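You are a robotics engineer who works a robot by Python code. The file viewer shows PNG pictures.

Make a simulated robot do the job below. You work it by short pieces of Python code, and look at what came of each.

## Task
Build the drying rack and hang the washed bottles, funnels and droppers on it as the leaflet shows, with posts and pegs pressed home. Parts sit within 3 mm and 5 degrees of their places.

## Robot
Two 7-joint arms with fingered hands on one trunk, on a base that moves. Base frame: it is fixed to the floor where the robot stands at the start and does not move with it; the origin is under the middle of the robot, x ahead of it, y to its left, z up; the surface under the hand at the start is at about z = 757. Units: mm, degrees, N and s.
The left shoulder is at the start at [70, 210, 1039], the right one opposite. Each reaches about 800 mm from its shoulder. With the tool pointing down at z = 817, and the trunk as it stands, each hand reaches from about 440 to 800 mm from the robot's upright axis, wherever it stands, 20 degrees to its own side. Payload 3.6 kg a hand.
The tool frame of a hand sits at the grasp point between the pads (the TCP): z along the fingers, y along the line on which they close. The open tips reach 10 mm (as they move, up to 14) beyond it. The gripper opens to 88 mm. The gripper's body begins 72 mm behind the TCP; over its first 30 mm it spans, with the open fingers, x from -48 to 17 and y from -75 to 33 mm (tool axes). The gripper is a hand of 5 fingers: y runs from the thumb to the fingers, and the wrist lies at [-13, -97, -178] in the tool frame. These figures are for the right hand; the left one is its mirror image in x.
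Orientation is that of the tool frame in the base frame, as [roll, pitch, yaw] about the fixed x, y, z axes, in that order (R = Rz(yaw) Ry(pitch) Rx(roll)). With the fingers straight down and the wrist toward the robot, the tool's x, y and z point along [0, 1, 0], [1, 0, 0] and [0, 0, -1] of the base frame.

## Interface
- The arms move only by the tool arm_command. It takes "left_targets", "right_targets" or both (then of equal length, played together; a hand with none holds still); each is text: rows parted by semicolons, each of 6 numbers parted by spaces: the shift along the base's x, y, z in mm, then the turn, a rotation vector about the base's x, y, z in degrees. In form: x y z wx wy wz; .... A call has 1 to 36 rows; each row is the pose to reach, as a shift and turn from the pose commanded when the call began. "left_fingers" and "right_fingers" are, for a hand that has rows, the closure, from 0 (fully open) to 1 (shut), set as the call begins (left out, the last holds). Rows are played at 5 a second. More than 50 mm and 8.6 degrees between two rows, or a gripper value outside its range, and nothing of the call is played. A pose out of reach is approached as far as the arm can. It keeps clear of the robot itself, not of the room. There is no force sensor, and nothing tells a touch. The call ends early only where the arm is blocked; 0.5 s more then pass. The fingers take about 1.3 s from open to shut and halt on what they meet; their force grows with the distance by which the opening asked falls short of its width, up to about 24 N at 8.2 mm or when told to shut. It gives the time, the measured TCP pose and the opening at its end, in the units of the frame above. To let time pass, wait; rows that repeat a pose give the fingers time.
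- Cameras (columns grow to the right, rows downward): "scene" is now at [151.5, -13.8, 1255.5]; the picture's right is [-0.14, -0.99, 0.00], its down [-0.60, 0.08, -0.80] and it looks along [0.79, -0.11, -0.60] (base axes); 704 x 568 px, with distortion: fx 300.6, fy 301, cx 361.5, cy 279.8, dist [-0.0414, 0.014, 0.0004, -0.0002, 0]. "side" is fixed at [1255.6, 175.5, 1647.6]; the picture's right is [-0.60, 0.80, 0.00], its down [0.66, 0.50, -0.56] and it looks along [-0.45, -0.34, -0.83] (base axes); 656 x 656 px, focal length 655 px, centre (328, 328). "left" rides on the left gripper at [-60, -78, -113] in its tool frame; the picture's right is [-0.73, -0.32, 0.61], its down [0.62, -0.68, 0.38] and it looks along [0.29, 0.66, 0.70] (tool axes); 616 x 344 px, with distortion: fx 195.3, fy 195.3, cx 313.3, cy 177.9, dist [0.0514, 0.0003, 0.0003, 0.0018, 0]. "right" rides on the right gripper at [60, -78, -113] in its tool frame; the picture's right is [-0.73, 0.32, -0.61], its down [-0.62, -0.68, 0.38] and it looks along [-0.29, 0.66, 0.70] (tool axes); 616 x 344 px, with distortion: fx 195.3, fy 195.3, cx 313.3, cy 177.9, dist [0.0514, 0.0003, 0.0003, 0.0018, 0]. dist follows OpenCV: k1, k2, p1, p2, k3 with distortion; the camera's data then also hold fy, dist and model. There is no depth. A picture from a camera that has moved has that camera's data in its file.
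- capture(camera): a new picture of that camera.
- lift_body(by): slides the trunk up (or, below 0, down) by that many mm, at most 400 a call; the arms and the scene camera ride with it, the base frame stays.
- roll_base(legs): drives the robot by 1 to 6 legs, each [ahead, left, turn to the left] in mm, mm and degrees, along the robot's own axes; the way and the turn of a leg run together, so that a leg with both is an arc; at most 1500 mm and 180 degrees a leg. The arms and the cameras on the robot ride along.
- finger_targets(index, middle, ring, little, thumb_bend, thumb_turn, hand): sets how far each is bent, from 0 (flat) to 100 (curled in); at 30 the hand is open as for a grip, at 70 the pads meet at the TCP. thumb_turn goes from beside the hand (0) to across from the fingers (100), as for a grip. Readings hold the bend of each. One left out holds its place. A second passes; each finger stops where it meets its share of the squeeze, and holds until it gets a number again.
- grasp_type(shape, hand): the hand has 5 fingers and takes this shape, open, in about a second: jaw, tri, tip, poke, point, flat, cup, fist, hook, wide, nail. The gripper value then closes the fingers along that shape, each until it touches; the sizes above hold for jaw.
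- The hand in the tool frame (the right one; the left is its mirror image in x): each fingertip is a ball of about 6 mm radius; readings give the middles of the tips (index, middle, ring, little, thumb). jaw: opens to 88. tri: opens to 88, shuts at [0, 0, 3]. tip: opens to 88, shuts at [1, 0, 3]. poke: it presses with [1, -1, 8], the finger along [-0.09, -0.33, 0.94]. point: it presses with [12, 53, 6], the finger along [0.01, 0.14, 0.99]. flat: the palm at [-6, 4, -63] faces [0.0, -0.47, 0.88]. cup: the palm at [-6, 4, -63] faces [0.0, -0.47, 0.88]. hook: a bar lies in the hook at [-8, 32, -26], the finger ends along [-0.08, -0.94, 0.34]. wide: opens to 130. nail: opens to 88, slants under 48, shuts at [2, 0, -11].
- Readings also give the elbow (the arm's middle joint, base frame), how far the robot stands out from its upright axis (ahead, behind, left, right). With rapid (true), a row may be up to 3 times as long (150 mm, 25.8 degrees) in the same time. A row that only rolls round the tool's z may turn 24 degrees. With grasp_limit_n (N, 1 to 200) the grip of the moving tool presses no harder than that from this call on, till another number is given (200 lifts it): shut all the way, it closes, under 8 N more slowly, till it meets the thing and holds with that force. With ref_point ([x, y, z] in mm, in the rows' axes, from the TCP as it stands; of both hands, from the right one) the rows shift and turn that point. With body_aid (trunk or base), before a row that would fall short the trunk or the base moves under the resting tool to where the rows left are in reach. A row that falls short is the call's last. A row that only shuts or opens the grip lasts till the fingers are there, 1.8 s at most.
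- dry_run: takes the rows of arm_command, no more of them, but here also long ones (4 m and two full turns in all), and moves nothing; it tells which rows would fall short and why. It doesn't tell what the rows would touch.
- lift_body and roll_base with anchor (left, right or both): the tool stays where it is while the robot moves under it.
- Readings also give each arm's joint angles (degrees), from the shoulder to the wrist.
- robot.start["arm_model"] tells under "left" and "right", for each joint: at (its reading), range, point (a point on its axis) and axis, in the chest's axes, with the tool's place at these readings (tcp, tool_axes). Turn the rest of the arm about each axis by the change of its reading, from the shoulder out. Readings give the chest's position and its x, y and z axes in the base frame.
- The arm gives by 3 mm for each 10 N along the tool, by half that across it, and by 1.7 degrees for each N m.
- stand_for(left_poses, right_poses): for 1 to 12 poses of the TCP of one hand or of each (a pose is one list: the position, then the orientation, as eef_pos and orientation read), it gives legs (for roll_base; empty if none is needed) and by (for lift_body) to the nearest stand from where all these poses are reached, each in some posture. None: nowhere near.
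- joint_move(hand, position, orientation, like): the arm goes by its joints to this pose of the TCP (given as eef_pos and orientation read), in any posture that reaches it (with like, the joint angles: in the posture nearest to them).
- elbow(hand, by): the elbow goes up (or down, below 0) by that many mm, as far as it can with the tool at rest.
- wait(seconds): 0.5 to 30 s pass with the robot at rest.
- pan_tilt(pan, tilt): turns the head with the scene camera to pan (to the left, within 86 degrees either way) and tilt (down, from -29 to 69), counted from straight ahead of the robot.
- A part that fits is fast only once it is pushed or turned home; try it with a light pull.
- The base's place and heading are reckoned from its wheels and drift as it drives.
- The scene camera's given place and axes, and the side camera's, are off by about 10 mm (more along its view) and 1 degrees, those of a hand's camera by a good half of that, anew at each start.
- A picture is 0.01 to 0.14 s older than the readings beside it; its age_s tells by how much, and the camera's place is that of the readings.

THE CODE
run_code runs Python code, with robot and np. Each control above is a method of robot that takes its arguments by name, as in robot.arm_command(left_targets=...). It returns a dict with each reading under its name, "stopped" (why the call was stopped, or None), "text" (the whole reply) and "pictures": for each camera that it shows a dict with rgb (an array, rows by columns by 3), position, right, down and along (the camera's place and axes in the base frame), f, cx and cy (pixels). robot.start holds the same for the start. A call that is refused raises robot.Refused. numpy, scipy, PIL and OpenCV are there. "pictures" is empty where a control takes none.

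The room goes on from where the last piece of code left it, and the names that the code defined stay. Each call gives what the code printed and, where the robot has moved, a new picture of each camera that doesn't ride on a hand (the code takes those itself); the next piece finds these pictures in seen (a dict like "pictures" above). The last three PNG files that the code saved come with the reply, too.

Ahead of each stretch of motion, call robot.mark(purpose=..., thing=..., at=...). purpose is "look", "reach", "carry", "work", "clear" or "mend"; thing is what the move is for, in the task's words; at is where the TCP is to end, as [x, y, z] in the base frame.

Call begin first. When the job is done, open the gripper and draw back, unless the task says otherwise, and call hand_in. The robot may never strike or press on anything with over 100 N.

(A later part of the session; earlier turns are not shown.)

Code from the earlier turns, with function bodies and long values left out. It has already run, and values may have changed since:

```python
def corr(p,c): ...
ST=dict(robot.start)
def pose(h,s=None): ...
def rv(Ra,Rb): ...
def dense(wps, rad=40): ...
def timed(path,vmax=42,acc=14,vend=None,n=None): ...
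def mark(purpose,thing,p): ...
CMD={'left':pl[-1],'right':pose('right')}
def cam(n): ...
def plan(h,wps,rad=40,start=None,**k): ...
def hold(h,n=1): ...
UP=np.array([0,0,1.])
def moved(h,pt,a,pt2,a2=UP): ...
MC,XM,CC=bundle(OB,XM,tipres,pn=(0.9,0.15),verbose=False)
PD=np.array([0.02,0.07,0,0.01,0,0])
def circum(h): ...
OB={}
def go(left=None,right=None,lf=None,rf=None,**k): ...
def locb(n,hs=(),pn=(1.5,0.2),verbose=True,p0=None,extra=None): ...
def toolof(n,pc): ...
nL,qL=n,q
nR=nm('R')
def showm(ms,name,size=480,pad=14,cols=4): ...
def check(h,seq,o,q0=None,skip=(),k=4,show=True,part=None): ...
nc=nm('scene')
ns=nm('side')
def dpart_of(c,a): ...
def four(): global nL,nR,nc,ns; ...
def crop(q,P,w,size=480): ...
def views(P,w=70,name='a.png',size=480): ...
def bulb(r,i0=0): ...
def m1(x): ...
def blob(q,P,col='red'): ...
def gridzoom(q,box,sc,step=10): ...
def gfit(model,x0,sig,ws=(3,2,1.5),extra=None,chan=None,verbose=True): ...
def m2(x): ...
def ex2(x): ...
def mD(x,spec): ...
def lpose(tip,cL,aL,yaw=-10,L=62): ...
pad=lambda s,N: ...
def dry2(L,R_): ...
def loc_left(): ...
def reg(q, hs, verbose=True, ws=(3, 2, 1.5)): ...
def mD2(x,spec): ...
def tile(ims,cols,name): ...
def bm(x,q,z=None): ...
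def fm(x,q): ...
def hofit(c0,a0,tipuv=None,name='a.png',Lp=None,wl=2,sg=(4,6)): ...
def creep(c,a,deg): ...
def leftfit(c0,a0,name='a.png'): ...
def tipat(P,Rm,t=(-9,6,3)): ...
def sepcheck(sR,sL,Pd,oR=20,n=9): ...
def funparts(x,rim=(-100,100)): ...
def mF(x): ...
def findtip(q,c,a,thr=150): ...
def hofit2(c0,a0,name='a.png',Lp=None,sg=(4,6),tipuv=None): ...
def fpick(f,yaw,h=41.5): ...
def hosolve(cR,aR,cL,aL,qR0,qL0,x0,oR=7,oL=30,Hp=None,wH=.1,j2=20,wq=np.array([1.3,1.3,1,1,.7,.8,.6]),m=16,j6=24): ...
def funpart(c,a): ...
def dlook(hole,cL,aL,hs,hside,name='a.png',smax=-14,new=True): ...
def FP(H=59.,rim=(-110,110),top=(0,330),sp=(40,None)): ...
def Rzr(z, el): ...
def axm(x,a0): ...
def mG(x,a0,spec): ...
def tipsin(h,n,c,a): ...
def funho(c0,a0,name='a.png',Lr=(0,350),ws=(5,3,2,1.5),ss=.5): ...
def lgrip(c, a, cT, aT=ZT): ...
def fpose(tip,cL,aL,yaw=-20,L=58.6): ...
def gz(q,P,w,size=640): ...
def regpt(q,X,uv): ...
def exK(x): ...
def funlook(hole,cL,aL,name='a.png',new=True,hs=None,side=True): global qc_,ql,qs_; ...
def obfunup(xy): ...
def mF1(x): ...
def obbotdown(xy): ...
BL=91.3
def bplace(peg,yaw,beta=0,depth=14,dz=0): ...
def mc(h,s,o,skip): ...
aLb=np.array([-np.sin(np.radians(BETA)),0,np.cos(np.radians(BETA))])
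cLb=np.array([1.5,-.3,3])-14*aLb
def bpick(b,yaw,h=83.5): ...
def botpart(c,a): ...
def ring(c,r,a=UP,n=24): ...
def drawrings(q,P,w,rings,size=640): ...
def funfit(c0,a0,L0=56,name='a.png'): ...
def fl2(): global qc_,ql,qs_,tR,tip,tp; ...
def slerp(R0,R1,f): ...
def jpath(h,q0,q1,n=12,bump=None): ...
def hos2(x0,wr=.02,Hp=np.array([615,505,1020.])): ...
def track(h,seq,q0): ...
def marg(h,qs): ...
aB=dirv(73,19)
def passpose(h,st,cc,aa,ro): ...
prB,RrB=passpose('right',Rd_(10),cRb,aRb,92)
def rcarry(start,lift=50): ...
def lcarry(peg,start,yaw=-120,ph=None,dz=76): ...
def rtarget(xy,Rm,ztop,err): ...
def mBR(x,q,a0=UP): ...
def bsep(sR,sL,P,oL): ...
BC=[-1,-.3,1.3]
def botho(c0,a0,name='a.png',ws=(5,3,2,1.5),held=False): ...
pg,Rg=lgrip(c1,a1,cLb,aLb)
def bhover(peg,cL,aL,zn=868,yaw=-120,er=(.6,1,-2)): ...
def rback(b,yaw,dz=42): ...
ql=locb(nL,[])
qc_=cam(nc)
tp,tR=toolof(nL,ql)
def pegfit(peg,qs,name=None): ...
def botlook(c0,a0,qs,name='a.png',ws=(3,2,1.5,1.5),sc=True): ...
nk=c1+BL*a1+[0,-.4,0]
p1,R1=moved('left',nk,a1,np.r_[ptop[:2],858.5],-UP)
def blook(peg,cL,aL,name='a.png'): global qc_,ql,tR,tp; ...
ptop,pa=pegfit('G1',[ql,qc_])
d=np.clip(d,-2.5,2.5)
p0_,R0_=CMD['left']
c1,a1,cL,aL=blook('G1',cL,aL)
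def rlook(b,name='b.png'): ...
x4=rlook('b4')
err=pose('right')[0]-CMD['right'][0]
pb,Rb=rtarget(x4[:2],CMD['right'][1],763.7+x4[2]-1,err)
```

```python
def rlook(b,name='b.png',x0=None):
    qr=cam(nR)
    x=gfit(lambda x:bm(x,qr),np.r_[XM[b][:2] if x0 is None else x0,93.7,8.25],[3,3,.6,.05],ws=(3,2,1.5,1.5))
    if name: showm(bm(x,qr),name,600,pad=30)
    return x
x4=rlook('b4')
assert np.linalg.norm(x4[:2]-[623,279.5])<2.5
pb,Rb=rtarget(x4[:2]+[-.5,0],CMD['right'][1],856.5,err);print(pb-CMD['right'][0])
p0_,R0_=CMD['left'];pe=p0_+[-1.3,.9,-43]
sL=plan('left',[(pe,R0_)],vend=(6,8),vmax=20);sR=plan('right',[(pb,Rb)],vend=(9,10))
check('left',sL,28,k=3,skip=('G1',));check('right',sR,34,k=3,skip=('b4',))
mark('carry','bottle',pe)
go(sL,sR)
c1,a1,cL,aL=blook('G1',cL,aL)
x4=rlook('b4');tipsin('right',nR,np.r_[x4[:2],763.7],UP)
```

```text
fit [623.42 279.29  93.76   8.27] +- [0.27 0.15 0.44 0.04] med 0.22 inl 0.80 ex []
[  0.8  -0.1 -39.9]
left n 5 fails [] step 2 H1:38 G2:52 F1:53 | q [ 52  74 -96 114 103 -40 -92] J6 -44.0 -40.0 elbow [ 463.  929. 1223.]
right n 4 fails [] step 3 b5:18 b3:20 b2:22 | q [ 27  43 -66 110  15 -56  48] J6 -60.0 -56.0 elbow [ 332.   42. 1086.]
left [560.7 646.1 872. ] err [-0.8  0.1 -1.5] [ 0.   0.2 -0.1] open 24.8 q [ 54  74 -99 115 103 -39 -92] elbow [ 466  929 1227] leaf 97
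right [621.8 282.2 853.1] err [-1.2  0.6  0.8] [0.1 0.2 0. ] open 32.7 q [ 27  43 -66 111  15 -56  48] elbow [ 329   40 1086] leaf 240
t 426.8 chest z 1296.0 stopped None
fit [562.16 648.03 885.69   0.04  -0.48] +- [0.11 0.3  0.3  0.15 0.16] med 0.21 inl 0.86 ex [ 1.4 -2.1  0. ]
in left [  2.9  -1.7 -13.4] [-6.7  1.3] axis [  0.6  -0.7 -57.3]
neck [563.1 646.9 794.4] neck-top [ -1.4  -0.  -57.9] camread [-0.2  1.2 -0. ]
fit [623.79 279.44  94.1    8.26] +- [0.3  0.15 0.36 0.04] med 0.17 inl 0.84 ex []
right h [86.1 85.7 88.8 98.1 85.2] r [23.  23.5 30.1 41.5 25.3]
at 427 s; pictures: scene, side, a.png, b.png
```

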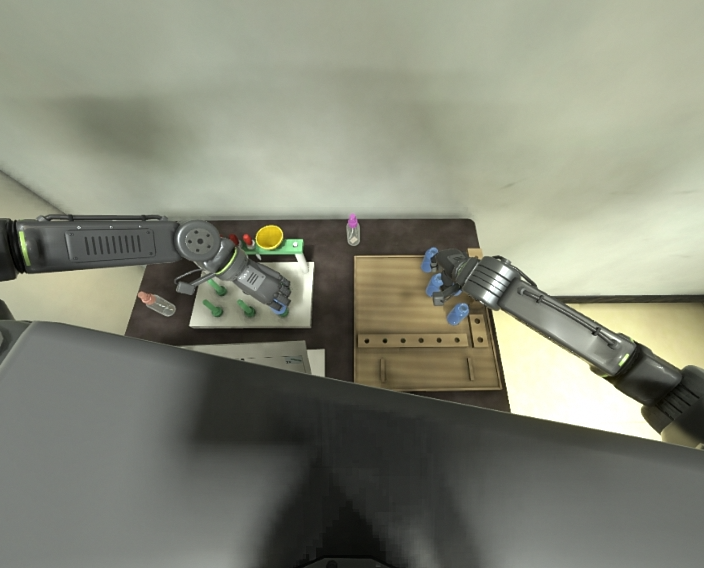

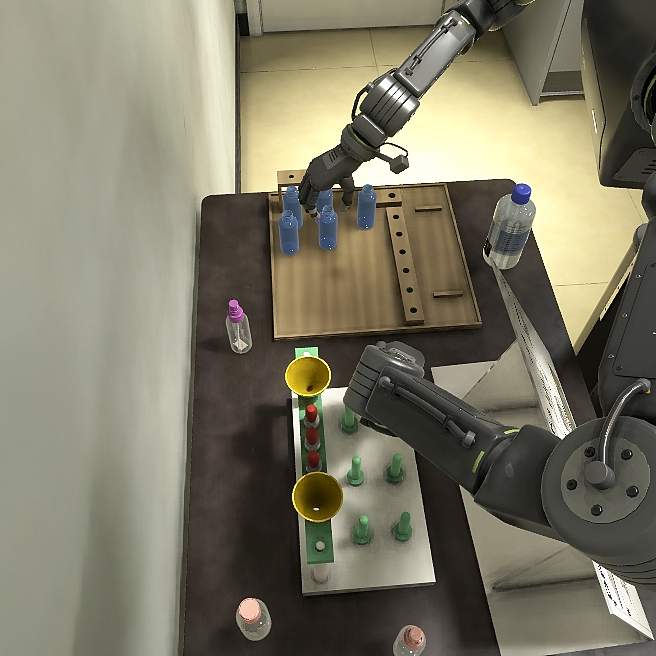

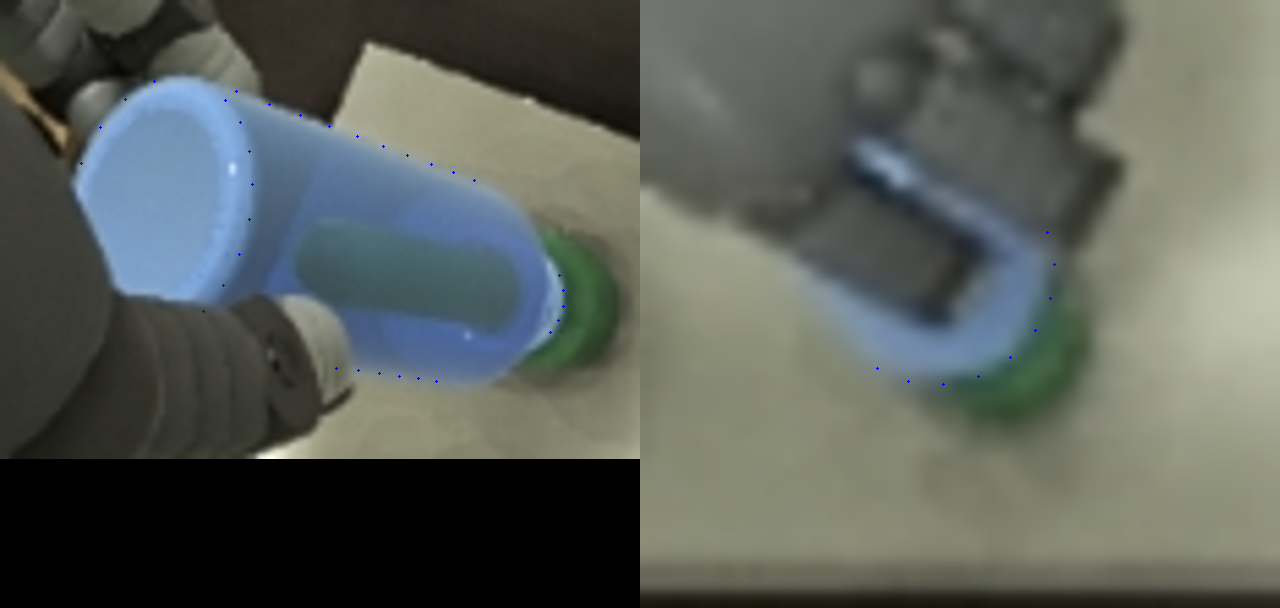

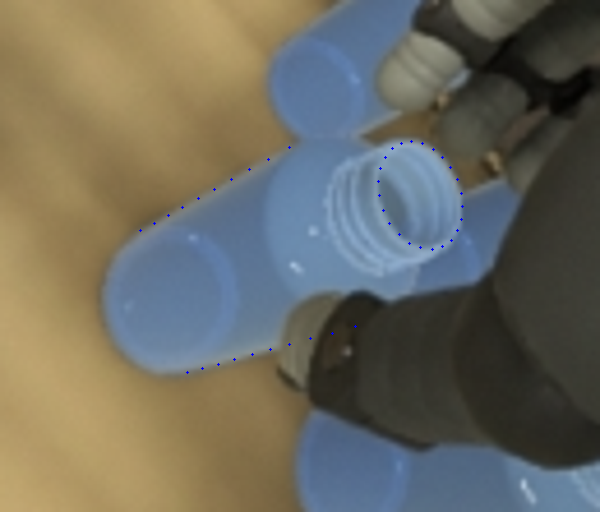

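```python
p0_,R0_=CMD['left'];pr_,Rr_=CMD['right']
go([(p0_+[0,0,-1.8],R0_)],[(pr_+Rr_[:,1]*1.3+[0,0,-1],Rr_)])
mark('clear','bottle',p0_+[0,0,40])
go(hold('left',1),hold('right',1),lf=1-48/88,rf=1,grasp_limit_n=8)
def rheld(xy,name='b.png'):
    qr=cam(nR)
    x=gfit(lambda x:mBR(x,qr),np.r_[xy,767,0,0],[2,2,1,2,2],ws=(3,2,1.5));showm(mBR(x,qr),name,600,pad=30)
    tp,tR=toolof(nR,qr);c,a=tR.T@(x[:3]-tp),tR.T@axm(x,UP);print('in right',c,a*57.3,ST['right_fingertips'],circum('right'));return c,a
four();cR,aR=rheld(x4[:2])
ql=locb(nL,[],verbose=False)
tile([gz(q,XM['G1']+[0,0,55],70,640) for q in (ql,cam(nc))],2,'a.png')
```

```text
left [560.9 646.6 870.1] err [-0.6  0.6 -1.6] [ 0.   0.2 -0.1] open 24.8 q [ 54  74 -99 114 103 -39 -92] elbow [ 463  929 1225] leaf 96
right [624.4 282.  850.7] err [ 0.2  0.2 -0.6] [0.1 0.2 0. ] open 32.7 q [ 27  43 -66 110  15 -56  48] elbow [ 329   42 1085] leaf 240
t 427.4 chest z 1296.0 stopped None
left [560.8 646.8 870.2] err [-0.8  0.8 -1.5] [ 0.   0.2 -0.1] open 48.9 q [ 54  74 -99 114 103 -39 -92] elbow [ 463  929 1225] leaf 96
right [624.3 282.1 850.9] err [ 0.1  0.2 -0.4] [0.1 0.2 0. ] open 10.1 q [ 27  43 -66 110  15 -56  48] elbow [ 329   42 1085] leaf 240
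t 429.2 chest z 1296.0 stopped None
fit [621.99 278.81 767.68   1.02   0.52] +- [0.27 0.18 0.43 0.18 0.12] med 0.16 inl 0.87 ex []
in right [-2.  -1.5 82.7] [  0.3   0.9 -57.3] [[4.6, 12.3, 3.4], [-10.3, 13.3, 4.1], [-22.0, 7.0, 0.1], [-36.1, 9.3, -10.0], [1.2, -11.3, 2.8]] (array([-3.6,  1.4]), np.float64(13.61702620914465))
at 429 s; pictures: scene, side, b.png, a.png
```

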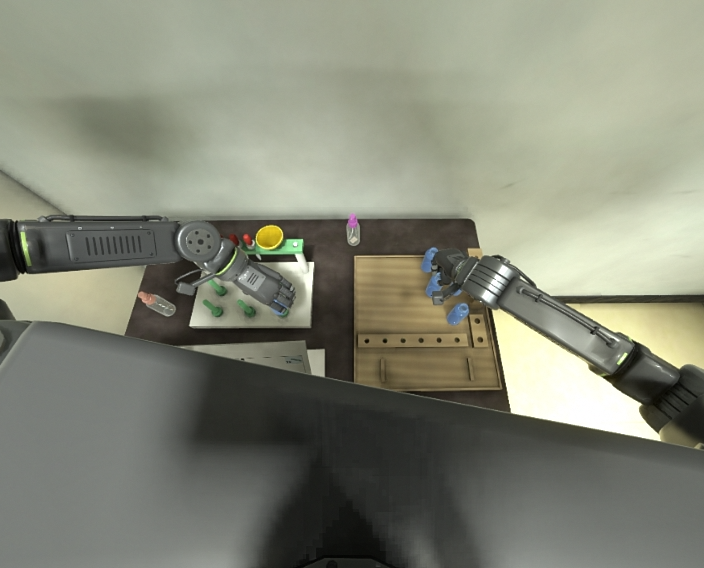

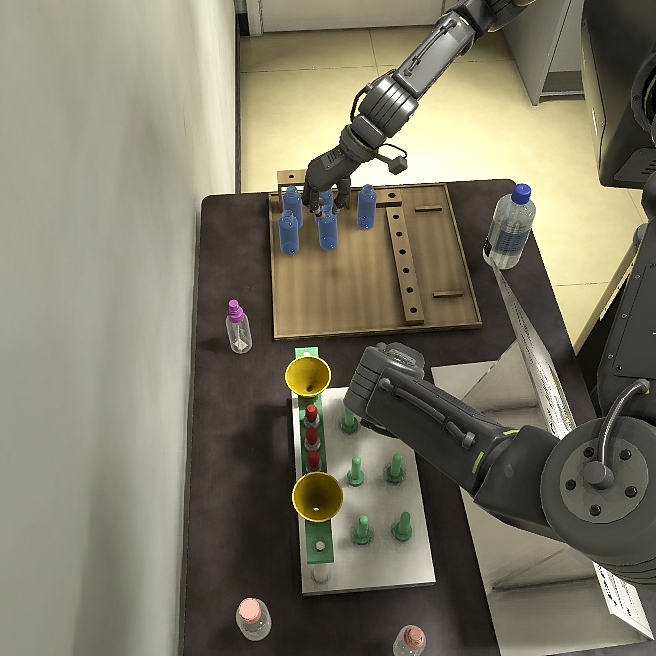

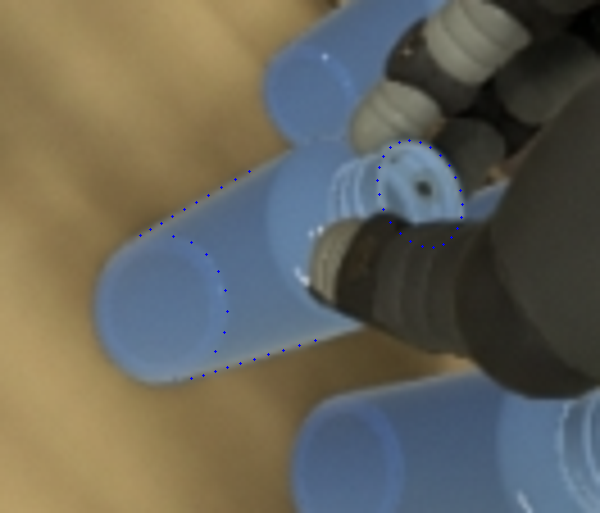

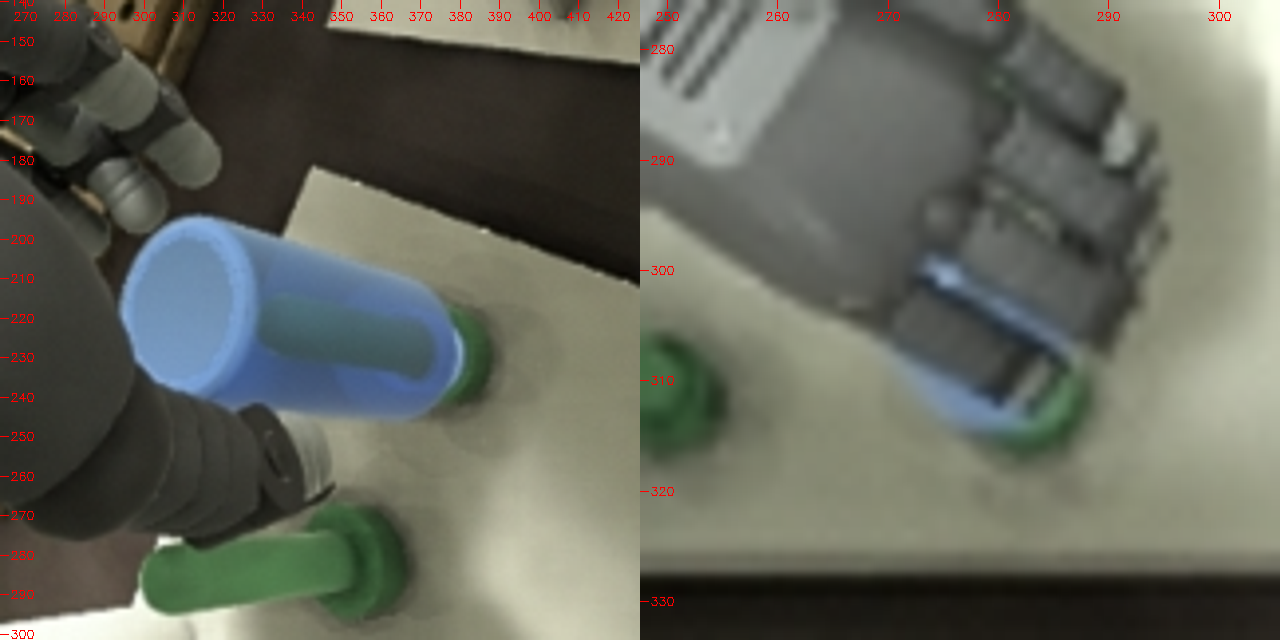

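```python
OB['bG1']=obbotdown(XM['G1'][:2]);OB.pop('b4',None)
PG=(pg,Rg);preL=(pg+aB*38,Rg)
def lback():
    p0,R0=CMD['left']
    return plan('left',[(p0+[0,0,45],R0),(np.r_[p0[:2]*.75+preL[0][:2]*.25-[8,0],1010],slerp(R0,preL[1],.3)),preL],rad=40)
def topass(peg,cR,aR,lift=50):
    sL=lback();check('left',sL,48,k=4)
    sR=rcarry(CMD['right'],lift);check('right',sR,12,k=4,part=botpart(cR,aR));print(bsep(sR,sL,botpart(cR,aR),50)[-8:])
    dry2(sL,sR);return sL,sR
sL,sR=topass('G1',cR,aR)
```

```text
left n 24 fails [] step 13 bG1:7 G1:25 H1:40 G2:48 | q [ 73  74 -99 128  78 -30  93] J6 -47.0 -28.0 elbow [ 482.  926. 1259.]
right n 22 fails [] step 7 b2:20 part-b2:24 b5:29 b3:29 | q [ -1  31 -36 115  76 -32 101] J6 -64.0 -32.0 elbow [ 239.  107. 1024.]
[59, 48, 38, 31, 28, 27, 27, 27]
DRY: every row is in reach
at 429 s; pictures: scene, side
```

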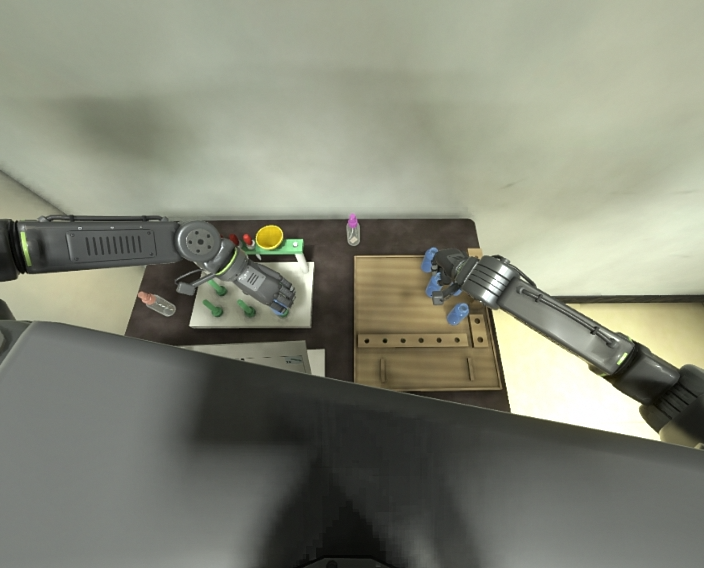

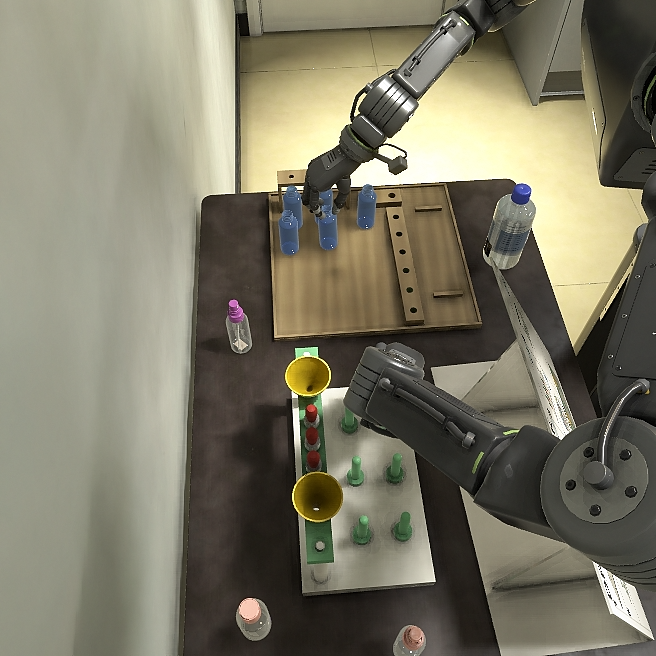

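```python
mark('carry','bottle',prB)
go(sL,sR)
def prepass():
    four();tpR,tRR=toolof(nR,cam(nR));c,a=botho(tpR+tRR@cR+[1,.8,.3],tRR@aR)
    pg,Rg=lgrip(c,a,cLb,aLb);print('move',pg-CMD['left'][0],rv(CMD['left'][1],Rg));return c,a,pg,Rg
c1,a1,pg,Rg=prepass()
def hung(pegs,name='b.png'):
    qs=[corr(cam(ns),PD),cam(nc)];ims=[]
    for pg_ in pegs:
        def m(x):
            a=axm(x,-UP);c=x[:3]-BL*a
            return [(q,c,a,[('s',6,16.1,64,16.1,8),('c',1.2,15.7,110,250,7)]) for q in qs]
        x=gfit(m,np.r_[XM[pg_][:2],792.3,0,0],[1.5,1.5,1,3,3],ws=(3,2,1.5,1.5),chan=BC);a=axm(x,-UP)
        print(pg_,'neck-peg',x[:3]-np.r_[XM[pg_][:2],792.3],'lean',-a[:2]*57.3);ims+=m(x)
    showm(ims,name,320,cols=6)
hung(['G1'])
```

```text
left [ 629.9  525.9 1034.5] err [-0.2  0.4 -2.4] [ 0.1  0.1 -0.2] open 49.0 q [ 72  74 -98 128  78 -30  93] elbow [ 479  925 1259] leaf 160
right [599.8 423.3 998. ] err [ 0.4 -0.7  0.2] [-0.   0.2  0. ] open 9.7 q [ -2  31 -36 115  76 -32 101] elbow [ 237  107 1023] leaf 226
t 434.6 chest z 1297.0 stopped None
fit [ 618.46  503.33 1023.93   -0.63    0.95    0.      0.     -1.66   -0.61   -0.37    0.63] +- [0.1  0.25 0.46 0.23 0.12] med 0.15 inl 0.99 ex []
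R513 in tool [-4.7  0.2 86.6] [1.4 0.9]
L512 in tool [-2.5 -2.1 26.5] [-12.7   1.3]
move [-12.1 -33.7 -12. ] [-0.7 -0.5  1.9]
fit [562.5  646.11 787.57   1.4   -2.46] +- [0.43 0.82 0.43 0.33 0.62] med 0.25 inl 0.98 ex []
G1 neck-peg [-0.1 -0.2 -4.7] lean [1.5 2.4]
at 435 s; pictures: scene, side, a.png, b.png
```

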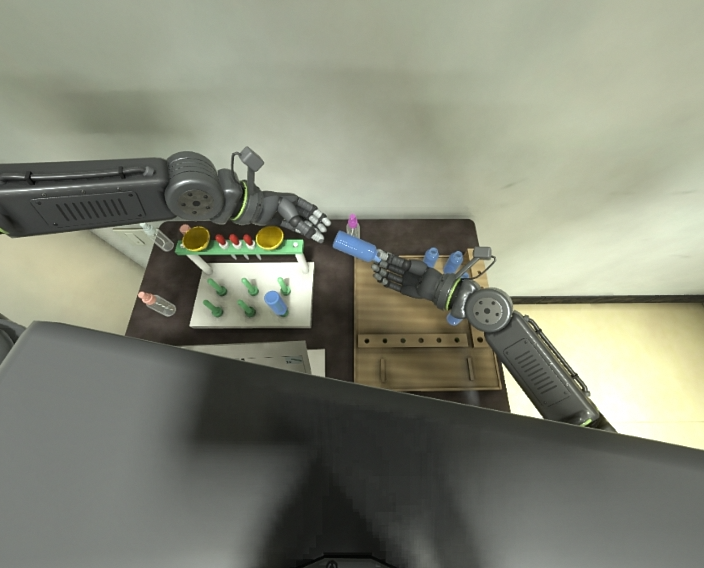

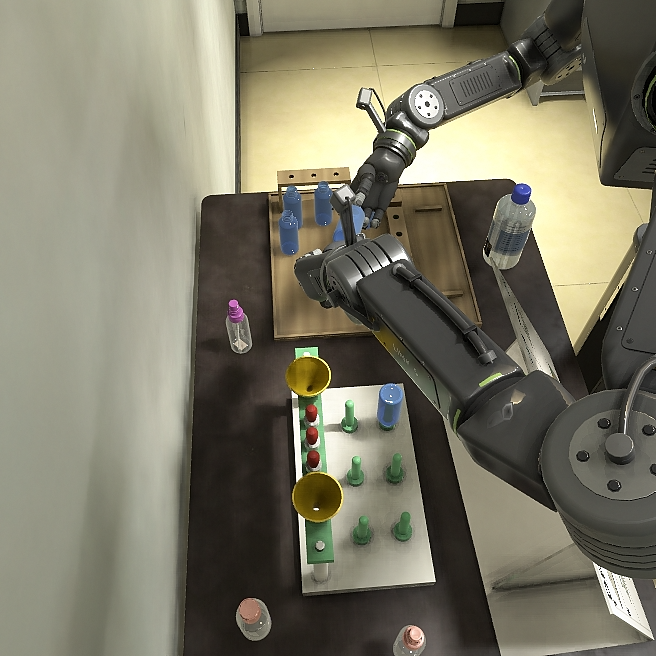

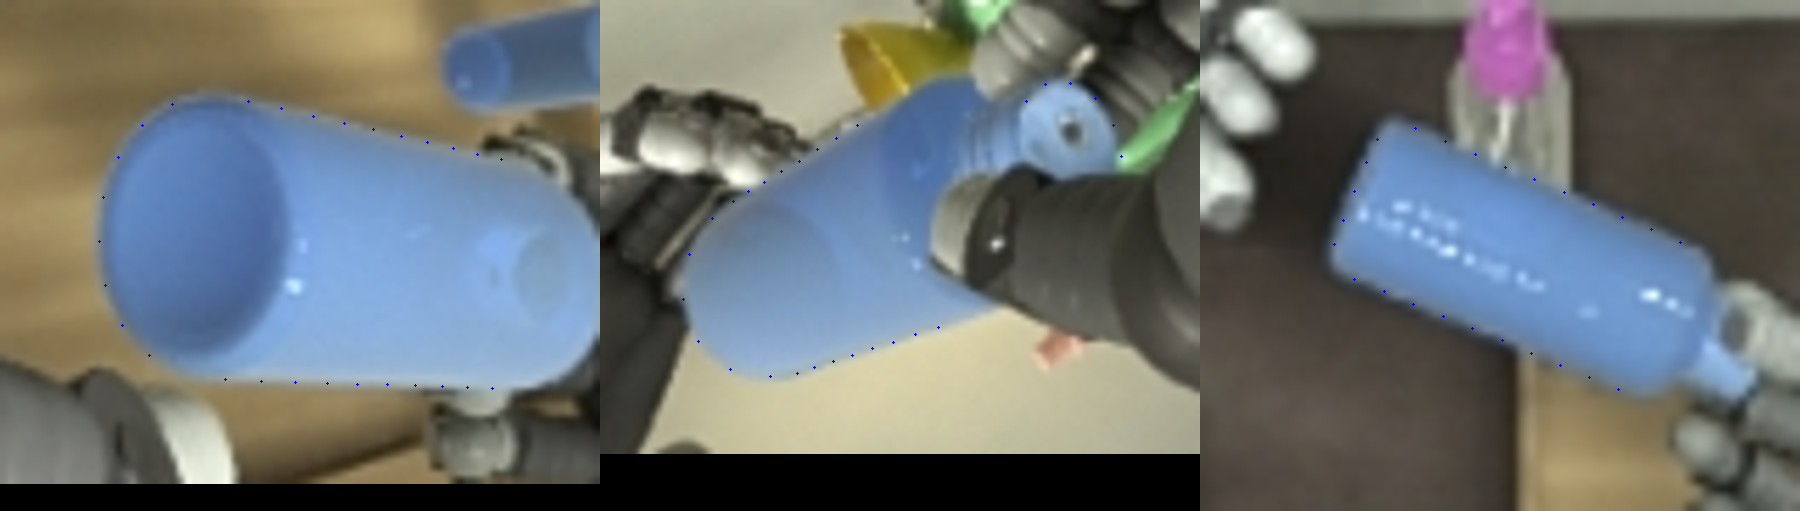

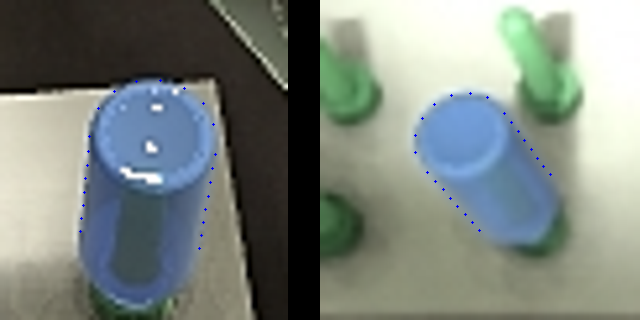

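```python
def takeover(pg,Rg,c1,a1):
    mark('reach','bottle',pg)
    go(plan('left',[(pg,Rg)],vend=(10,10)))
    four();tp,tR=toolof(nL,cam(nL));print('base in left',tR.T@(c1-tp));T=tp+np.array(ST['left_fingertips'])@tR.T-c1;hh=T@a1;rr=np.linalg.norm(T-hh[:,None]*a1,axis=1);print(hh,rr)
    assert abs((rr[0]+rr[1])/2-.7-rr[4])<6 and abs(rr[0]-rr[1])<3 and 10<hh[4]<20
    go(hold('left',1),lf=1,grasp_limit_n=10)
    print(ST['left_fingertips'],circum('left'))
    four();c2,a2=botho(c1,a1,ws=(3,2,1.5));tipsin('left',nL,c2,a2);return c2,a2
c2,a2=takeover(pg,Rg,c1,a1)
```

```text
left [ 617.4  492.6 1022.5] err [-0.6  0.8 -2.4] [ 0.2  0.2 -0.2] open 49.0 q [ 67  69 -96 130  59 -31 112] elbow [ 498  911 1241] leaf 137
t 436.0 chest z 1297.0 stopped None
base in left [ 5.  -1.1 -9.3]
[14.5 10.9  6.2 -6.9 13. ] [31.6 30.8 36.9 44.8 30.1]
left [ 617.4  492.6 1022.5] err [-0.5  0.8 -2.4] [ 0.2  0.2 -0.2] open 21.5 q [ 67  69 -96 130  59 -31 112] elbow [ 498  911 1241] leaf 138
t 437.8 chest z 1297.0 stopped None
[[-5.7, 16.5, 4.1], [9.9, 18.1, 4.5], [23.2, 11.7, 0.3], [36.3, 11.3, -10.6], [-0.6, -20.3, 3.0]] (array([ 4. , -0.9]), np.float64(19.917387395447257))
fit [ 615.96  505.06 1022.93   -0.48    2.42    0.      0.     -2.58   -1.13   -1.81   -0.56] +- [0.13 0.26 0.51 0.24 0.16] med 0.14 inl 0.93 ex []
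R521 in tool [-7.5 -0.4 87.1] [3.7 1.6]
L520 in tool [ 7.8 -2.6 -9.4] [-12.7   1.8]
left h [16.7 13.8  6.5 -7.  13.4] r [21.2 20.9 22.2 31.  18.9]
at 438 s; pictures: scene, side, a.png
```

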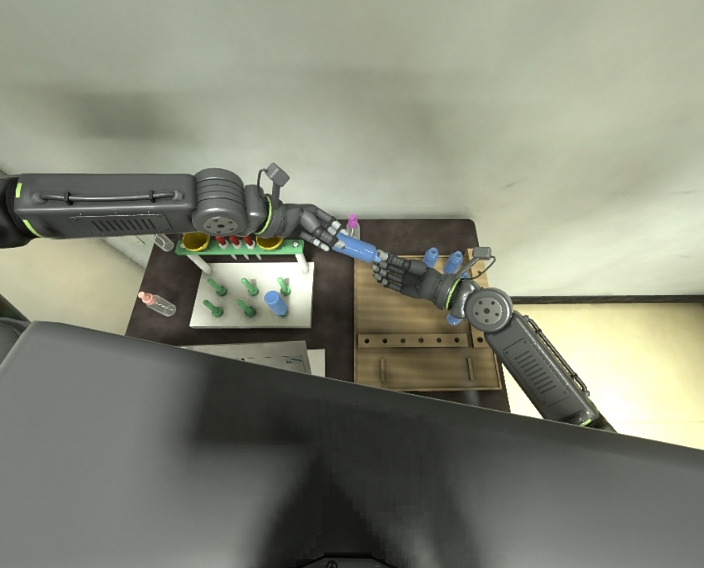

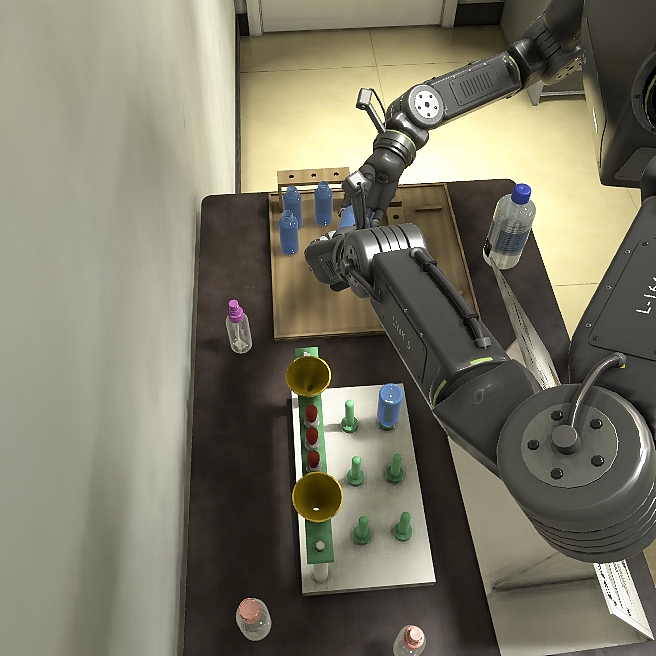

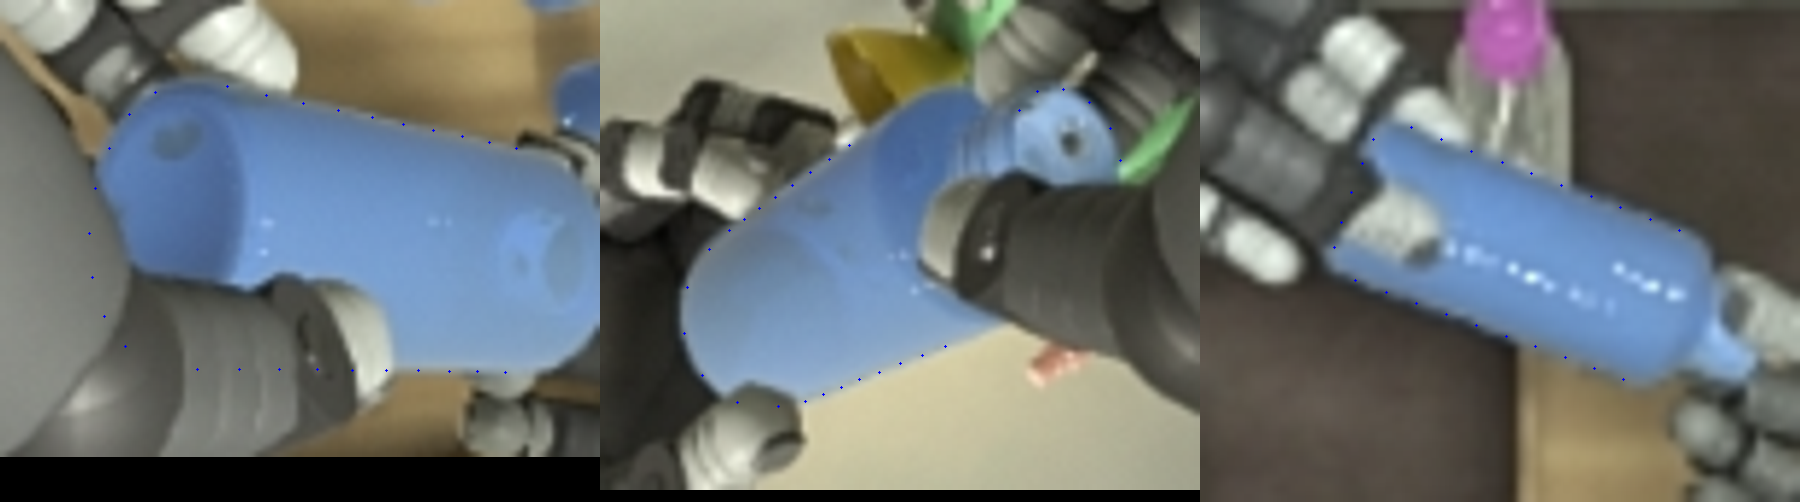

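```python
def letgo(c2,a2,peg,b,yaw,yawL=-120):
    mark('clear','bottle',CMD['right'][0]-aB*25)
    go(right=hold('right',1),rf=0.61)
    four();c2,a2=botho(c2,a2,ws=(3,2,1.5));print(ST['left_opening'],ST['left_fingertips'])
    tp,tR=toolof(nL,cam(nL));cL,aL=tR.T@(c2-tp),tR.T@a2
    ph=bhover(peg,cL,aL,zn=866,yaw=yawL,er=(-.5,.6,-2))
    sL=hold('left',1)+lcarry(peg,CMD['left'],ph=ph);check('left',sL,28,k=4,part=botpart(cL,aL))
    if b: sR=rback(b,yaw);check('right',sR,34,k=4)
    else: sR=None
    if sR: sepcheck(sR,sL,botpart(cL,aL),34,6)
    return cL,aL,ph,sL,sR
cL,aL,ph,sL,sR=letgo(c2,a2,'G2','b1',8)
```

```text
right [599.9 423.5 997.5] err [ 0.5 -0.5 -0.3] [-0.   0.2  0. ] open 33.6 q [ -2  31 -36 115  76 -32 101] elbow [ 235  104 1025] leaf 225
t 439.2 chest z 1297.0 stopped None
fit [ 616.03  505.97 1023.27    1.14   -0.82    0.      0.     -2.51   -0.82   -2.39   -0.76] +- [0.12 0.27 0.52 0.24 0.14] med 0.15 inl 0.95 ex []
R525 in tool [-7.7 -0.5 88.1] [2.5 2.2]
L524 in tool [  8.   -2.8 -10.2] [-11.3   1.8]
22.1 [[-6.2, 14.4, 3.2], [9.9, 18.1, 4.5], [23.2, 11.7, 0.3], [36.3, 11.3, -10.6], [-1.0, -20.6, 1.8]]
left n 26 fails [] step 15 part-G2:7 part-bG1:40 part-H2:41 part-G1:64 | q [  65   93 -101  121  115  -49 -108] J6 -52.0 -26.0 elbow [ 386.  965. 1287.]
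right n 22 fails [] step 6 b1:30 b2:49 stand:49 b3:92 | q [ 15  57 -57 128  13 -59  53] J6 -63.0 -31.0 elbow [ 262.   -2. 1122.]
8/66 28/95 49/118 64/132 82/146 101/160
at 439 s; pictures: scene, side, a.png
```

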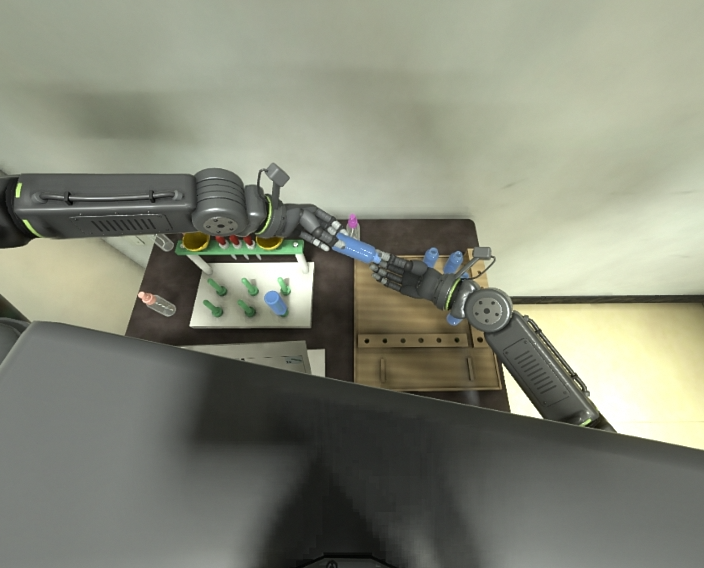

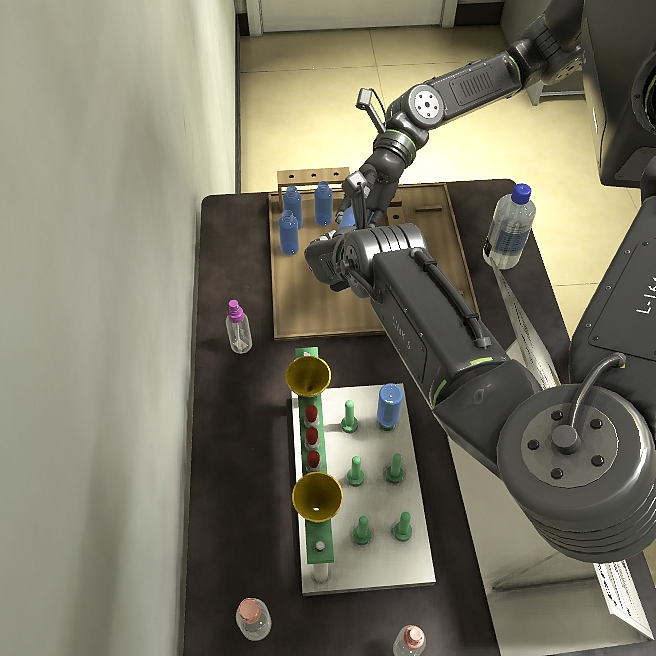

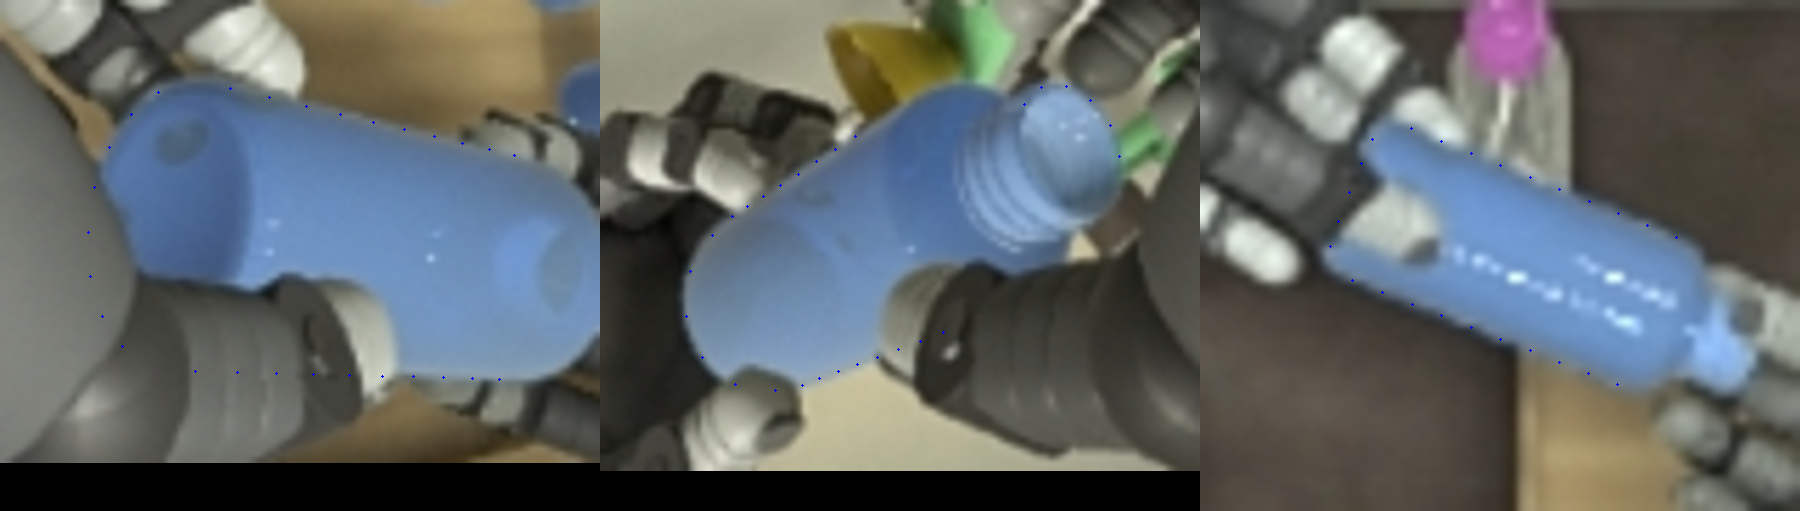

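```python
mark('carry','bottle',ph[0])
go(sL,sR)
def hoverlook(peg,cL,aL):
    global ql,qc_,tp,tR,ptop,pa
    four();ql=locb(nL,[],verbose=False);qc_=cam(nc);tp,tR=toolof(nL,ql);print(ST['left_fingertips'],circum('left'))
    ptop,pa=pegfit(peg,[ql,qc_],'b.png')
    c,a=botlook(tp+tR@cL,tR@aL,[ql,qc_],ws=(5,3,2,1.5,1.5));print('neck',c+BL*a,'neck-top',c+BL*a-ptop,'camread',tp-pose('left')[0]);return c,a,tR.T@(c-tp),tR.T@a
c1,a1,cL,aL=hoverlook('G2',cL,aL)
```

```text
left [555.1 725.9 946.7] err [-1.1 -0.5 -0.9] [-0.1  0.1 -0. ] open 20.8 q [  58   94  -95  121  115  -48 -108] elbow [ 387  963 1288] leaf 118
right [551.  234.9 893.5] err [ 0.4 -1.2  1.3] [-0.   0.1 -0.1] open 33.3 q [ 15  58 -57 129  12 -59  54] elbow [ 263   -6 1123] leaf 267
t 445.0 chest z 1296.0 stopped None
[[-6.3, 14.1, 3.0], [9.2, 18.4, 4.1], [23.2, 11.7, 0.3], [36.3, 11.3, -10.6], [-0.2, -21.1, 3.3]] (array([ 6.5, -1.8]), np.float64(20.401481113590304))
fit [562.29 727.24  63.7    2.26   0.22] +- [0.23 0.28 0.01 0.37 0.51] med 0.16 inl 0.92 ex []
G2 base [562.3 727.2] top [564.7 727.3 852.3] lean [2.3 0.1]
fit [561.35 725.27 956.71  -2.53  -1.04] +- [0.12 0.29 0.27 0.16 0.19] med 0.29 inl 0.81 ex [ 1.4 -2.7  0.1]
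in left [  7.2  -3.  -10.1] [-8.6  1.5] axis [  2.5  -1.2 -57.2]
neck [565.3 723.4 865.5] neck-top [ 0.6 -4.  13.3] camread [ 0.5 -0.3 -1.4]
at 445 s; pictures: scene, side, b.png, a.png
```

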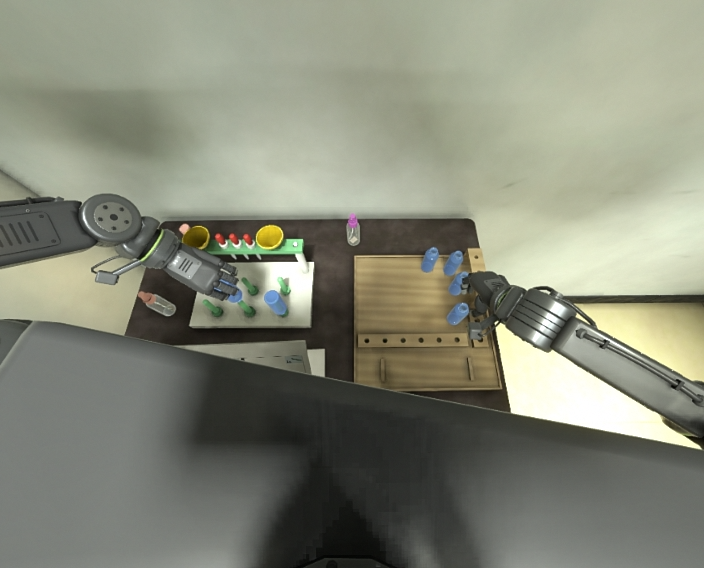

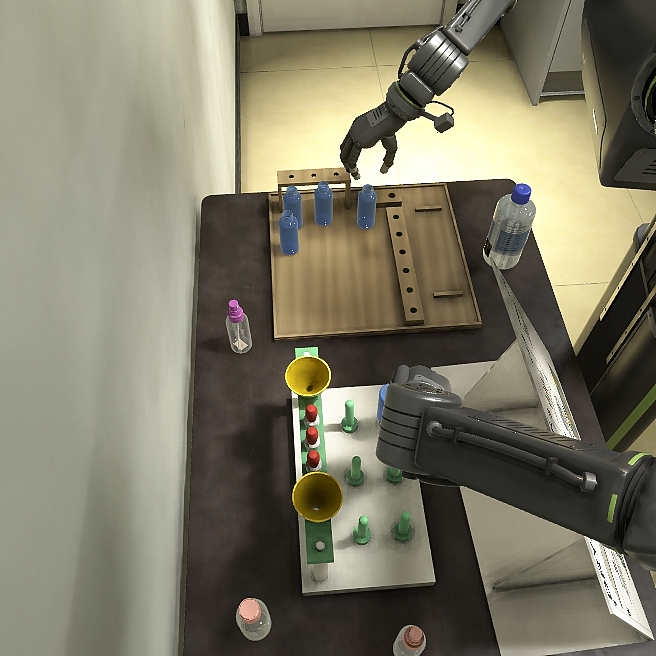

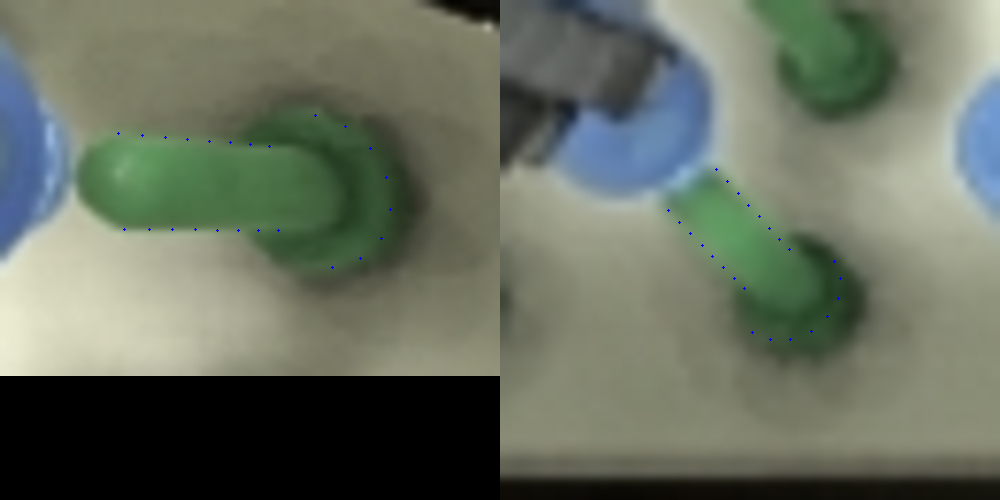

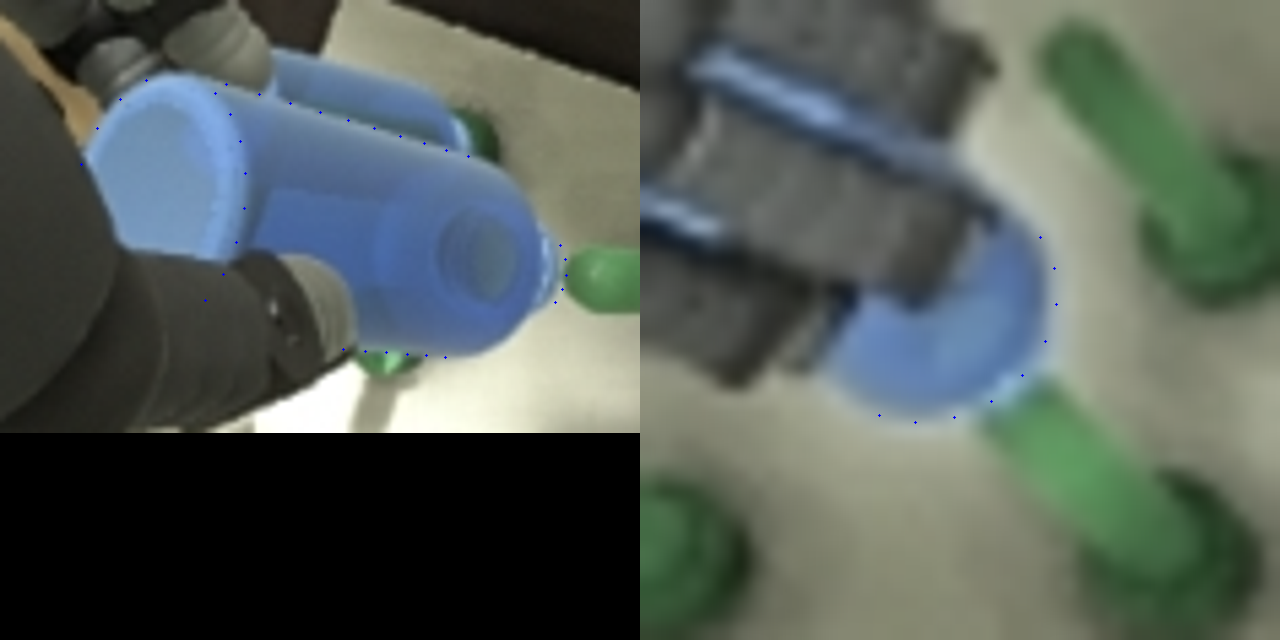

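```python
def tomouth(peg,c1,a1,cL,aL,dy=-.5,zn=857.5,n=3):
    global ptop,pa
    nk=c1+BL*a1+[0,dy,0]
    p1,R1=moved('left',nk,a1,np.r_[ptop[:2]-[.5,0],zn],-UP);print(p1-CMD['left'][0])
    go(timed(dense([CMD['left'],(p1,R1)],10),n=n))
    r=blook(peg,cL,aL);ptop,pa=pegfit(peg,[ql,qc_]);print('top-neck',ptop-(r[0]+BL*r[1]));return r
c1,a1,cL,aL=tomouth('G2',c1,a1,cL,aL)
```

```text
[ 2.4  2.8 -7.6]
left [559.6 729.4 937.6] err [ 1.   0.2 -2.4] [-0.1 -0.  -0.2] open 21.1 q [  58   91  -95  119  115  -50 -107] elbow [ 398  960 1278] leaf 123
t 445.9 chest z 1296.0 stopped None
fit [565.22 729.81 948.8   -0.65  -1.25] +- [0.11 0.29 0.27 0.16 0.2 ] med 0.23 inl 0.83 ex [-0.1 -2.6  0.1]
in left [  7.1  -3.5 -10.7] [-7.4  2.3] axis [  0.6  -1.4 -57.3]
neck [566.1 727.6 857.5] neck-top [1.5 0.3 5.3] camread [-0.7  0.5 -0.5]
fit [562.66 727.74  63.7    2.12  -0.3 ] +- [0.24 0.3  0.01 0.41 0.58] med 0.17 inl 0.85 ex []
G2 base [562.7 727.7] top [564.9 727.3 852.3] lean [ 2.1 -0.4]
top-neck [-1.3 -0.3 -5.3]
at 446 s; pictures: scene, side, a.png
```

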